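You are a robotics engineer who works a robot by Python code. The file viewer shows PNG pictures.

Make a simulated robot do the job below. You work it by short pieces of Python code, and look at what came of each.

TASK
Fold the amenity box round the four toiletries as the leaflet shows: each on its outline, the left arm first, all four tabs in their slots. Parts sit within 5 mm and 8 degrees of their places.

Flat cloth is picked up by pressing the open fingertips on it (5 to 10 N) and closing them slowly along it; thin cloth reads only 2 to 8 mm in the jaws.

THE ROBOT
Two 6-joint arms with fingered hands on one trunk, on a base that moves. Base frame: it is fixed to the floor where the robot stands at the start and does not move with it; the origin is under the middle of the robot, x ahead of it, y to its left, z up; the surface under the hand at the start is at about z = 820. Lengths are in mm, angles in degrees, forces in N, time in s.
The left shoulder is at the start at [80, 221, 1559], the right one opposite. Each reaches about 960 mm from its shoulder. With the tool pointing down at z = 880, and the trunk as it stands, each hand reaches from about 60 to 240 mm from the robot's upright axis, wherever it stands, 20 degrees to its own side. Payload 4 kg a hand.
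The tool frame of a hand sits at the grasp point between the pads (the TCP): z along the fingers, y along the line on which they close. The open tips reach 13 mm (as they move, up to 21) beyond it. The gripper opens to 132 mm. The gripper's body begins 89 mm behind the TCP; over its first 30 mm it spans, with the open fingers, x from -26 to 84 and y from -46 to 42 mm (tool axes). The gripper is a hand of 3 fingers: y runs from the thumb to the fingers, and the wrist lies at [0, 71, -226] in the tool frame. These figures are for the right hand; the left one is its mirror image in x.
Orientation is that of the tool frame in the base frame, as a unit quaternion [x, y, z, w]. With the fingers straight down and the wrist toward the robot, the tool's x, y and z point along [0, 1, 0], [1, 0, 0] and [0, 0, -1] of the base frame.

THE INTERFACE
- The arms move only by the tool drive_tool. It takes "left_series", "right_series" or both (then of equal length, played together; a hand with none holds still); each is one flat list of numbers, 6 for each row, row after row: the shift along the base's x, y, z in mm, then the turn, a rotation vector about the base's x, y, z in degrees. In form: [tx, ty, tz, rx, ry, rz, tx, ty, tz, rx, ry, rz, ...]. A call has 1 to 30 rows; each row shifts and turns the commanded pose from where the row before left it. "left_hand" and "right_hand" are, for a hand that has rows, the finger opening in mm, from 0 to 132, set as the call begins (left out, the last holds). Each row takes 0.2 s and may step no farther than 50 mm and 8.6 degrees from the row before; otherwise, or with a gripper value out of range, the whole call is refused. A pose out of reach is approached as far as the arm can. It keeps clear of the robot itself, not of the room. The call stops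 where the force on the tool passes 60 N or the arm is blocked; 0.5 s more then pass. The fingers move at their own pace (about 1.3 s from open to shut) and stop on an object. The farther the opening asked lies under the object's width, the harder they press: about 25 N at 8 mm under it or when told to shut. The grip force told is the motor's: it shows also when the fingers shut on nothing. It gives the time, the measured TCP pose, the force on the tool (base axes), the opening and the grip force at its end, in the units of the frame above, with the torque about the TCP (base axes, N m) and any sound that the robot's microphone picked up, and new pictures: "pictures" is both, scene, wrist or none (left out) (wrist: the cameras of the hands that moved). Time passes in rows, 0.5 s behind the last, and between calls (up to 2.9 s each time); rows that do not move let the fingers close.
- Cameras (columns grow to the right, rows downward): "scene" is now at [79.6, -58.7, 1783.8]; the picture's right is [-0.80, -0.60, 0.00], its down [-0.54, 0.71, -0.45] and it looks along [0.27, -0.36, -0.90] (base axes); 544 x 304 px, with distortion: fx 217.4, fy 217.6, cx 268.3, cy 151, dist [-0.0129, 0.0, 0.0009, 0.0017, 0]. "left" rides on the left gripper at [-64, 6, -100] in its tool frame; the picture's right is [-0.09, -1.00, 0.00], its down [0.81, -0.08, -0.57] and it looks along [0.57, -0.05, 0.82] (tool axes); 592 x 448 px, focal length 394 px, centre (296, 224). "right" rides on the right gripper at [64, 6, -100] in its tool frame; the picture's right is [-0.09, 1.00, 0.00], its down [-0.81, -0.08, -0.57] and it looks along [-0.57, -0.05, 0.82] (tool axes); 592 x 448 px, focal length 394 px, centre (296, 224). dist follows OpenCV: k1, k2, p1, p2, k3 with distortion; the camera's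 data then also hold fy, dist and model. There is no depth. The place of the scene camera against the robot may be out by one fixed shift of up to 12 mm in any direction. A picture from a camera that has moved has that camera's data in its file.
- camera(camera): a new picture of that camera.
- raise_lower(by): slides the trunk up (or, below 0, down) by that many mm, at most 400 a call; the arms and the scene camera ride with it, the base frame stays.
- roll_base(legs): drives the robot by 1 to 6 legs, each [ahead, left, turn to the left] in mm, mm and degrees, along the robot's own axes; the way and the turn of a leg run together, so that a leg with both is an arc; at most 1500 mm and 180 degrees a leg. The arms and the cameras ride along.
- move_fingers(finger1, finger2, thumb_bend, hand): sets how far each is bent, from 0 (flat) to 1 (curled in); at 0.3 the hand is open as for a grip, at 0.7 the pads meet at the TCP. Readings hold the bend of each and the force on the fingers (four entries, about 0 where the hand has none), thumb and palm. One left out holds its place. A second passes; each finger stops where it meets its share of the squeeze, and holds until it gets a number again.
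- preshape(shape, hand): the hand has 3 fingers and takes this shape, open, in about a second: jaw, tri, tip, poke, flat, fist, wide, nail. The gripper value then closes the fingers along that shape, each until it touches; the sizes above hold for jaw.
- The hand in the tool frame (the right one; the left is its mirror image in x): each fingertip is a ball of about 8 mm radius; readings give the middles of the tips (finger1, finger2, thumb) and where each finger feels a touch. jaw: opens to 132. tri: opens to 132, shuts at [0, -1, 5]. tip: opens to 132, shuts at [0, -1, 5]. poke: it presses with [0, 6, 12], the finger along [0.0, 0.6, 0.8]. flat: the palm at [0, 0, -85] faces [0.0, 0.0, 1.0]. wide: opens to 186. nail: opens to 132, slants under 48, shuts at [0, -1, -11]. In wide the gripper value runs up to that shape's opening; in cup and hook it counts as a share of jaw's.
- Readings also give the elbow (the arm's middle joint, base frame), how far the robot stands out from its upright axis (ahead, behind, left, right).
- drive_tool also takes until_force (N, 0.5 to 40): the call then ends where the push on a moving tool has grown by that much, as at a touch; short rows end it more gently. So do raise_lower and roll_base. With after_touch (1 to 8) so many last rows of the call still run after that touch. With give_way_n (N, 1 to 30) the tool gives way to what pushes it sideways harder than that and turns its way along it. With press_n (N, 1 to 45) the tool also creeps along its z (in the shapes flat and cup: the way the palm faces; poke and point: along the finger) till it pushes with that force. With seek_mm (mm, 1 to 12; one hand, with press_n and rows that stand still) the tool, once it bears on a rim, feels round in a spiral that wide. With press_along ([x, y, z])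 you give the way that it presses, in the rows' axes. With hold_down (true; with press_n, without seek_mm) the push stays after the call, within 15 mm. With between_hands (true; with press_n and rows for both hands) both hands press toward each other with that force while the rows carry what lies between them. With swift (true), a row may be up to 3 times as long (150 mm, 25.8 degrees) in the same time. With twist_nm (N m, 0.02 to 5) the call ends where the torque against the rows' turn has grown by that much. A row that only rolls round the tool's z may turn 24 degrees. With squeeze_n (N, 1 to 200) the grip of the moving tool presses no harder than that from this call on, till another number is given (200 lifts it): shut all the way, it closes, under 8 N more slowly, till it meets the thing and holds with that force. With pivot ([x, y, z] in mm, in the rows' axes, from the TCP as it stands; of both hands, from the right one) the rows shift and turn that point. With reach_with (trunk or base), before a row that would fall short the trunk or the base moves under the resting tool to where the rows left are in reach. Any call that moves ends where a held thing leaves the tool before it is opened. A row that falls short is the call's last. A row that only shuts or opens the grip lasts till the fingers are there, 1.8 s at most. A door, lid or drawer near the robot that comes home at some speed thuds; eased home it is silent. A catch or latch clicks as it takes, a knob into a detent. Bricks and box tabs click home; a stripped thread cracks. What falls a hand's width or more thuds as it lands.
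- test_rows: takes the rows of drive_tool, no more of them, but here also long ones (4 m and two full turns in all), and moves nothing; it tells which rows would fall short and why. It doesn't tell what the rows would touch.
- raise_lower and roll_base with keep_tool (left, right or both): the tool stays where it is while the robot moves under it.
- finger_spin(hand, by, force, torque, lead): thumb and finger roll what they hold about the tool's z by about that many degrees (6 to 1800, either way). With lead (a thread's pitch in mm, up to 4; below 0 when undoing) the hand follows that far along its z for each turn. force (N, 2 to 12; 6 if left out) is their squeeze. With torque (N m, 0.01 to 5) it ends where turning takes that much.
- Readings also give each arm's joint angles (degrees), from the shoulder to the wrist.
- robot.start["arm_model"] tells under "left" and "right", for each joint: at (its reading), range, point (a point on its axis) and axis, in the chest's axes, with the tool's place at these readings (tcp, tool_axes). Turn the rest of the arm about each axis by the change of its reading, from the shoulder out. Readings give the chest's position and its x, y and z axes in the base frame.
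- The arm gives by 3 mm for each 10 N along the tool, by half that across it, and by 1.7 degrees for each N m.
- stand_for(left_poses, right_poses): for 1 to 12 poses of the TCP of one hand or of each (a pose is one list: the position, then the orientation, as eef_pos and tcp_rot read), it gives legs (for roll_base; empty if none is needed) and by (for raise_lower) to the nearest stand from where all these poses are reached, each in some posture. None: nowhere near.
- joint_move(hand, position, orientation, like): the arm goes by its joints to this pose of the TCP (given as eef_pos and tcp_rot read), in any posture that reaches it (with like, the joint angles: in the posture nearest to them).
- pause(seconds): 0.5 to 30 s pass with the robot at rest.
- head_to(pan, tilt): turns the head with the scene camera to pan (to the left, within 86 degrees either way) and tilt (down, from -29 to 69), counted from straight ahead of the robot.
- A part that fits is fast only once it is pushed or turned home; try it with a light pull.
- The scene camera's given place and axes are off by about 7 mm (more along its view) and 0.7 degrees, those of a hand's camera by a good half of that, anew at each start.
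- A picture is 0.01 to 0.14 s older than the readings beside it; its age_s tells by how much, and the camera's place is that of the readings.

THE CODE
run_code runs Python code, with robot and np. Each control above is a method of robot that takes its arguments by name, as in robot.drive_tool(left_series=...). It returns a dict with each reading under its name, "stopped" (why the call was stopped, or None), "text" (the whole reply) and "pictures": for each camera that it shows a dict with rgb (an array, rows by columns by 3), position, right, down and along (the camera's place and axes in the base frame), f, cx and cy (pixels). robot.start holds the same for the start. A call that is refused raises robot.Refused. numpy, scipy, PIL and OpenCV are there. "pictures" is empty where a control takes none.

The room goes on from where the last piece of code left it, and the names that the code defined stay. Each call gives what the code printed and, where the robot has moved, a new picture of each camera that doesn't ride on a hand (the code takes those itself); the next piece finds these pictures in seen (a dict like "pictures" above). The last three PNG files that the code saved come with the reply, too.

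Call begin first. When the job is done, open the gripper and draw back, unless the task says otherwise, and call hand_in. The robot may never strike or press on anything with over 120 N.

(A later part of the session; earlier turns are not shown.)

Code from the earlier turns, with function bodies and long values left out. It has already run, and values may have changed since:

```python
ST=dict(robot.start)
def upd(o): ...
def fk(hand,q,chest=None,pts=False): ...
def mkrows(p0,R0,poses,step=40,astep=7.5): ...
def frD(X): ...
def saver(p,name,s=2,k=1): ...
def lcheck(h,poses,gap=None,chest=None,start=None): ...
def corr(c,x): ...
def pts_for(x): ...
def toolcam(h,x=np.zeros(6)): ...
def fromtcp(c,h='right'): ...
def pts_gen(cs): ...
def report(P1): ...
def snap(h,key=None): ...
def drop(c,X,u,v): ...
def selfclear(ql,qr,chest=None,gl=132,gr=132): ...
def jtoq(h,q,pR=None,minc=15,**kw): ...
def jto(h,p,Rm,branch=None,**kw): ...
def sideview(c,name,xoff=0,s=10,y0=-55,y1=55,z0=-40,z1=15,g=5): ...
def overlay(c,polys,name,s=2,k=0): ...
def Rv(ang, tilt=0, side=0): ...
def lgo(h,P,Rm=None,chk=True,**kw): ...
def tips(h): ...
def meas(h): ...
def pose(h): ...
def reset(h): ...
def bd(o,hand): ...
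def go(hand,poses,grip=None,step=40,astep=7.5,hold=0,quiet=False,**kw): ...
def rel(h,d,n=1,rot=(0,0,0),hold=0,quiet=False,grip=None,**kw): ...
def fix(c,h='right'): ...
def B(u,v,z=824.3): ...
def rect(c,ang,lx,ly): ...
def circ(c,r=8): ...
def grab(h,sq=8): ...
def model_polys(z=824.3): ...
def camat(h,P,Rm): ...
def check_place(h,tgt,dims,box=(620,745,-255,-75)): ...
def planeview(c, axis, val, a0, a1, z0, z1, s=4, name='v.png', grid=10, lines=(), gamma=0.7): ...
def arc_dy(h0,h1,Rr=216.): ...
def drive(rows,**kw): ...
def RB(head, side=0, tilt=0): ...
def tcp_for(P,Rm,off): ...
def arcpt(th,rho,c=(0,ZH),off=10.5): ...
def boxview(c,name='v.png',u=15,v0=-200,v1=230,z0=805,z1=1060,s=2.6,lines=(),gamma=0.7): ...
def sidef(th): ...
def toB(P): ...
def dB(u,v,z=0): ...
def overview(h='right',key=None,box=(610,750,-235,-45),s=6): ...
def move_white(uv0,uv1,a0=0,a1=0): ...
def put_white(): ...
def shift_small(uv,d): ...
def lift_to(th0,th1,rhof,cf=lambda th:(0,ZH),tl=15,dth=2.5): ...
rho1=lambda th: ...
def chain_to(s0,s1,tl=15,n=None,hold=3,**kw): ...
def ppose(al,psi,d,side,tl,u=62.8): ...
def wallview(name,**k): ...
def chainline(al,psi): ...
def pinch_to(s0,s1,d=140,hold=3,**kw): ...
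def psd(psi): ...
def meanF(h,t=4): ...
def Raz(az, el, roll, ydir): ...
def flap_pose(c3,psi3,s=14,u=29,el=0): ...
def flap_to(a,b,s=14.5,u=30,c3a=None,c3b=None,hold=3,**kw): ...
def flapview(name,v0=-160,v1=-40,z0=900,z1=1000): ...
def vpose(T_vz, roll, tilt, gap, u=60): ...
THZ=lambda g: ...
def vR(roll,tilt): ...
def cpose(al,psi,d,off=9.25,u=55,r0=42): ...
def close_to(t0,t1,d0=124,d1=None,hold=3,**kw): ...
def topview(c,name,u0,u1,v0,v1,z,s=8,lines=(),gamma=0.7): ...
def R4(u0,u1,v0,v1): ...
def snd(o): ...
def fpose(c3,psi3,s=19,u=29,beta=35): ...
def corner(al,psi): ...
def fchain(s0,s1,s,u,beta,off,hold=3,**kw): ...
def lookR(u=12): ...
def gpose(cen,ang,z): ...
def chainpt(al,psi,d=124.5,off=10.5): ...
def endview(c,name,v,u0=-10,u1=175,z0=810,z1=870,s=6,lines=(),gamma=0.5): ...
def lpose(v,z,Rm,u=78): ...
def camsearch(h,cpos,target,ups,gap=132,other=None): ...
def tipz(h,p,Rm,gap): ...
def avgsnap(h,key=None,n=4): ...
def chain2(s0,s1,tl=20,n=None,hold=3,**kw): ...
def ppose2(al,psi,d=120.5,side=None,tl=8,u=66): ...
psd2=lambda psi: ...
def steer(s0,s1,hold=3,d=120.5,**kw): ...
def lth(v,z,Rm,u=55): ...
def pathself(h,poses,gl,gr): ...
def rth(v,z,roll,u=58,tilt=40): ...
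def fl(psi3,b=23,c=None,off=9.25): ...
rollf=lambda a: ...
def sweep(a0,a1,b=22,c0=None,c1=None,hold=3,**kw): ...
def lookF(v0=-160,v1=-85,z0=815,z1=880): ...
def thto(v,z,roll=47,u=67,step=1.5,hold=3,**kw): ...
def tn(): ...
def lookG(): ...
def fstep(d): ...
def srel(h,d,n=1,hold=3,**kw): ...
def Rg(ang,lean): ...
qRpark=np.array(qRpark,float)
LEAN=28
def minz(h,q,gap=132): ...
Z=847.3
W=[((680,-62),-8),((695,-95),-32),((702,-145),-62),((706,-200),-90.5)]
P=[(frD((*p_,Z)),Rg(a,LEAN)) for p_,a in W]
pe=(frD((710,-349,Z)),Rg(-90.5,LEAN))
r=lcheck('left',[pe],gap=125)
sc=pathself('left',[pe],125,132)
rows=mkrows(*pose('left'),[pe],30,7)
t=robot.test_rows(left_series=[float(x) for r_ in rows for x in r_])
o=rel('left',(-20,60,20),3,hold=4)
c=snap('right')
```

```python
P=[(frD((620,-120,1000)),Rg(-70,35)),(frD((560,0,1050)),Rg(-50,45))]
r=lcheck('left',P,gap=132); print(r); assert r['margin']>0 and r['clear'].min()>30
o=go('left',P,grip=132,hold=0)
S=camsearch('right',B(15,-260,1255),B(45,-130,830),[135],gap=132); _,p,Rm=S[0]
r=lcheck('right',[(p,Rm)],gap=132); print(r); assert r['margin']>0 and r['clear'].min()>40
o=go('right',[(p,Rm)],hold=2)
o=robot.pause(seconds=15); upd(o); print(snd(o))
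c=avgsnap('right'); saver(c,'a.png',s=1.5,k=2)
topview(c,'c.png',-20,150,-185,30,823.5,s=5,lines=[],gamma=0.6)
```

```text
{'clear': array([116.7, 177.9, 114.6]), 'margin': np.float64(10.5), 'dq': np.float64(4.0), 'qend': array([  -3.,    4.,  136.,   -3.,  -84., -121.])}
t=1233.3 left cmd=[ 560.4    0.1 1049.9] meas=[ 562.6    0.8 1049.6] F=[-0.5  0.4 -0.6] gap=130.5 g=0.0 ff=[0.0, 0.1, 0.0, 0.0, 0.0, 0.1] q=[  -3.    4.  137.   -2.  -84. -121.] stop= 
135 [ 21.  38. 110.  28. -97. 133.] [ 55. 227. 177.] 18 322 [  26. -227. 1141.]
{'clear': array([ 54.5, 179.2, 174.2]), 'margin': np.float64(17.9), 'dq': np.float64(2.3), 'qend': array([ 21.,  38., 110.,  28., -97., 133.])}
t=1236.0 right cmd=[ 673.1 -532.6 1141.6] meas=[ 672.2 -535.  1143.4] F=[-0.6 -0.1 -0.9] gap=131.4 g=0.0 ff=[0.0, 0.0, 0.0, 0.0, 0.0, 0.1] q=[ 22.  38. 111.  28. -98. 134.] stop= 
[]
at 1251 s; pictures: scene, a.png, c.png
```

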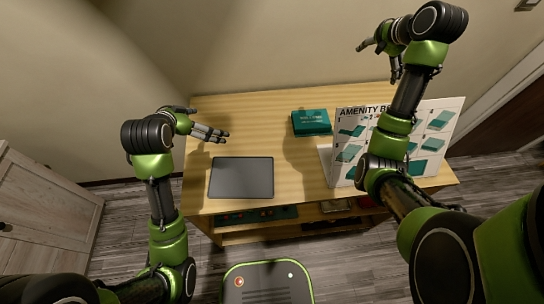

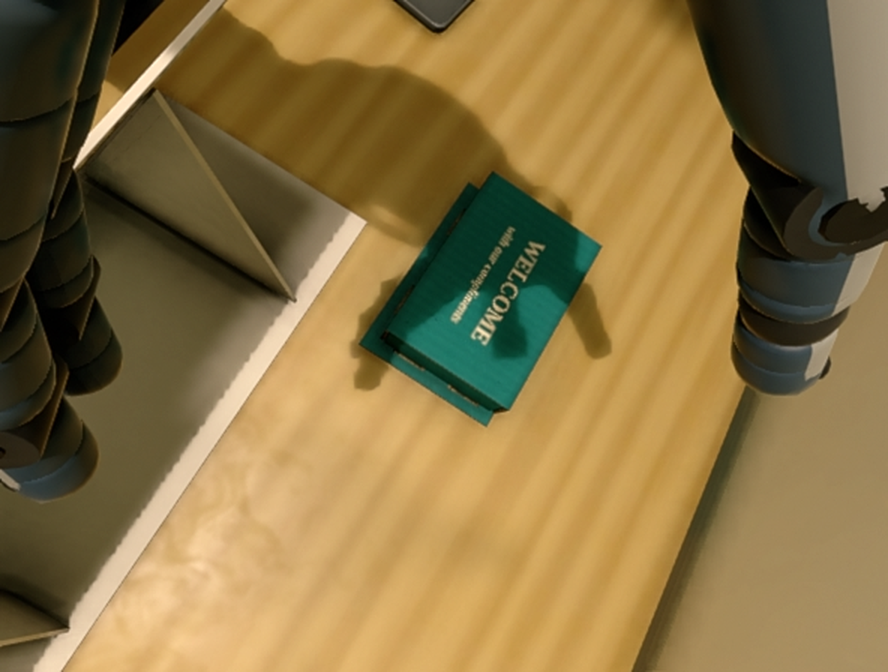

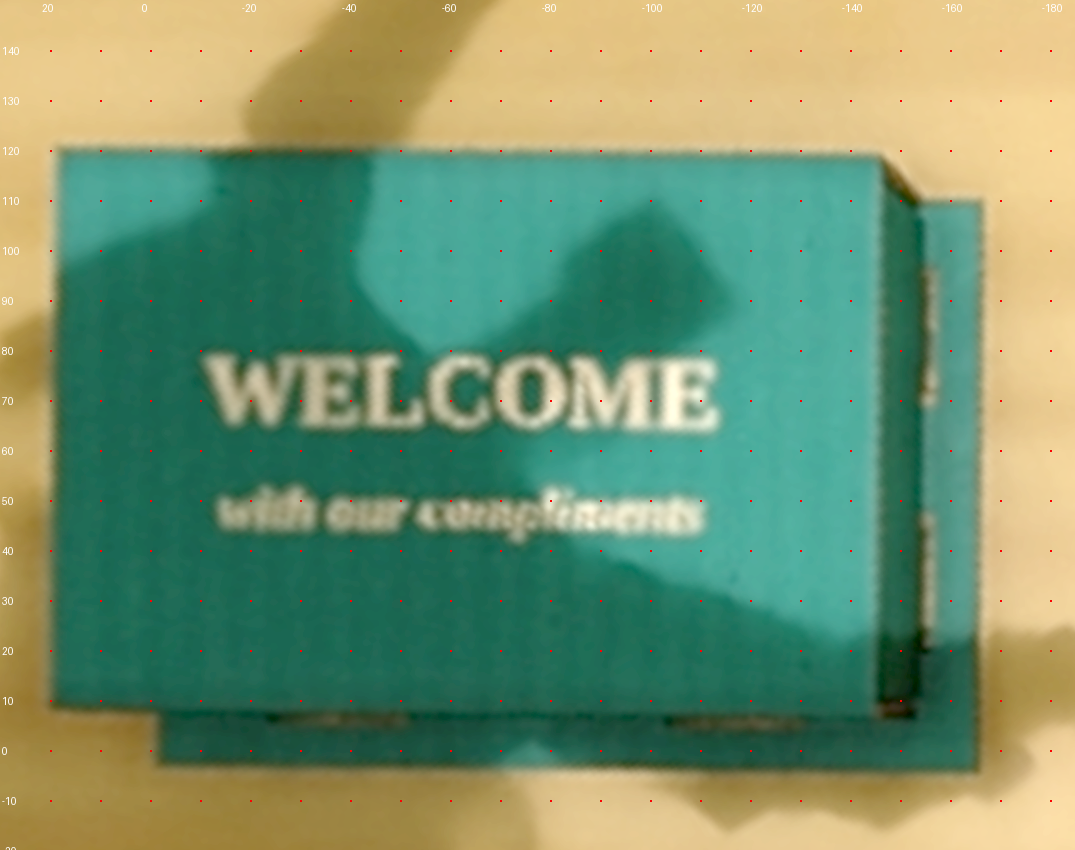

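```python
pk=fk('right',qRpark)
r=lcheck('right',[(pk[0],pk[1])],gap=132); assert r['margin']>0 and r['clear'].min()>40
o=go('right',[(pk[0],pk[1])],grip=132,hold=2)
o=robot.pause(seconds=5); upd(o); print(snd(o),ST['left_finger_gap'],ST['right_finger_gap'])
c=snap('right'); saver(c,'a.png',s=1.5,k=0)
```

```text
t=1253.7 right cmd=[ 754.2 -344.3 1193.9] meas=[ 754.6 -343.9 1191.3] F=[-0.1  0.3  0. ] gap=131.4 g=0.0 ff=[0.1, 0.1, 0.1, 0.1, 0.0, 0.0] q=[ -8.  38. 109.   0. -90. 100.] stop= 
[] 130.5 131.4
at 1259 s; pictures: scene, a.png
```

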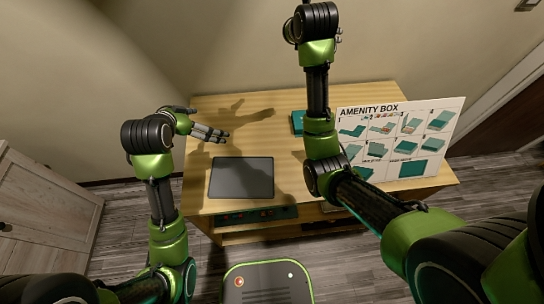

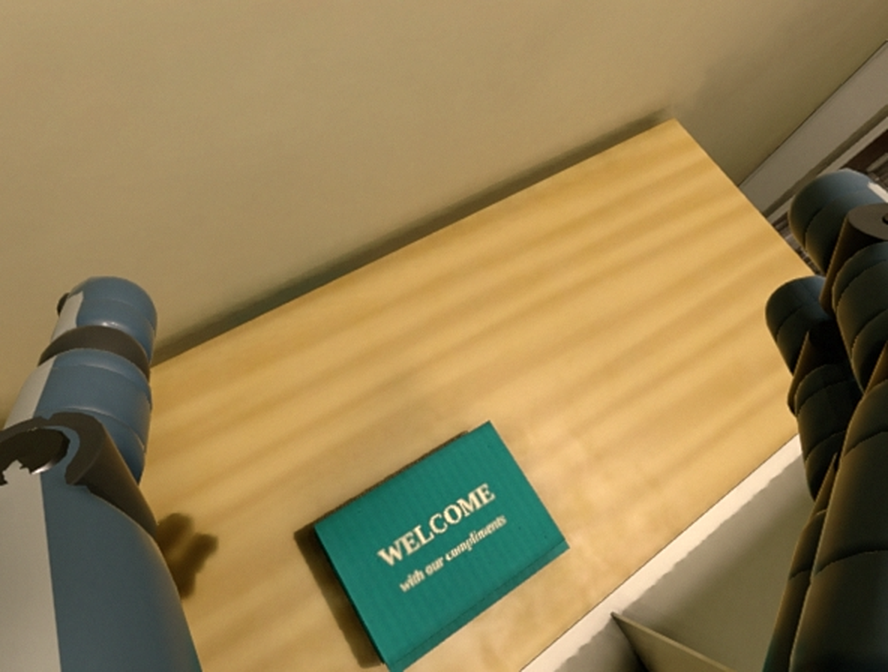

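Request:
hand_in()

```text
Handed in.
```

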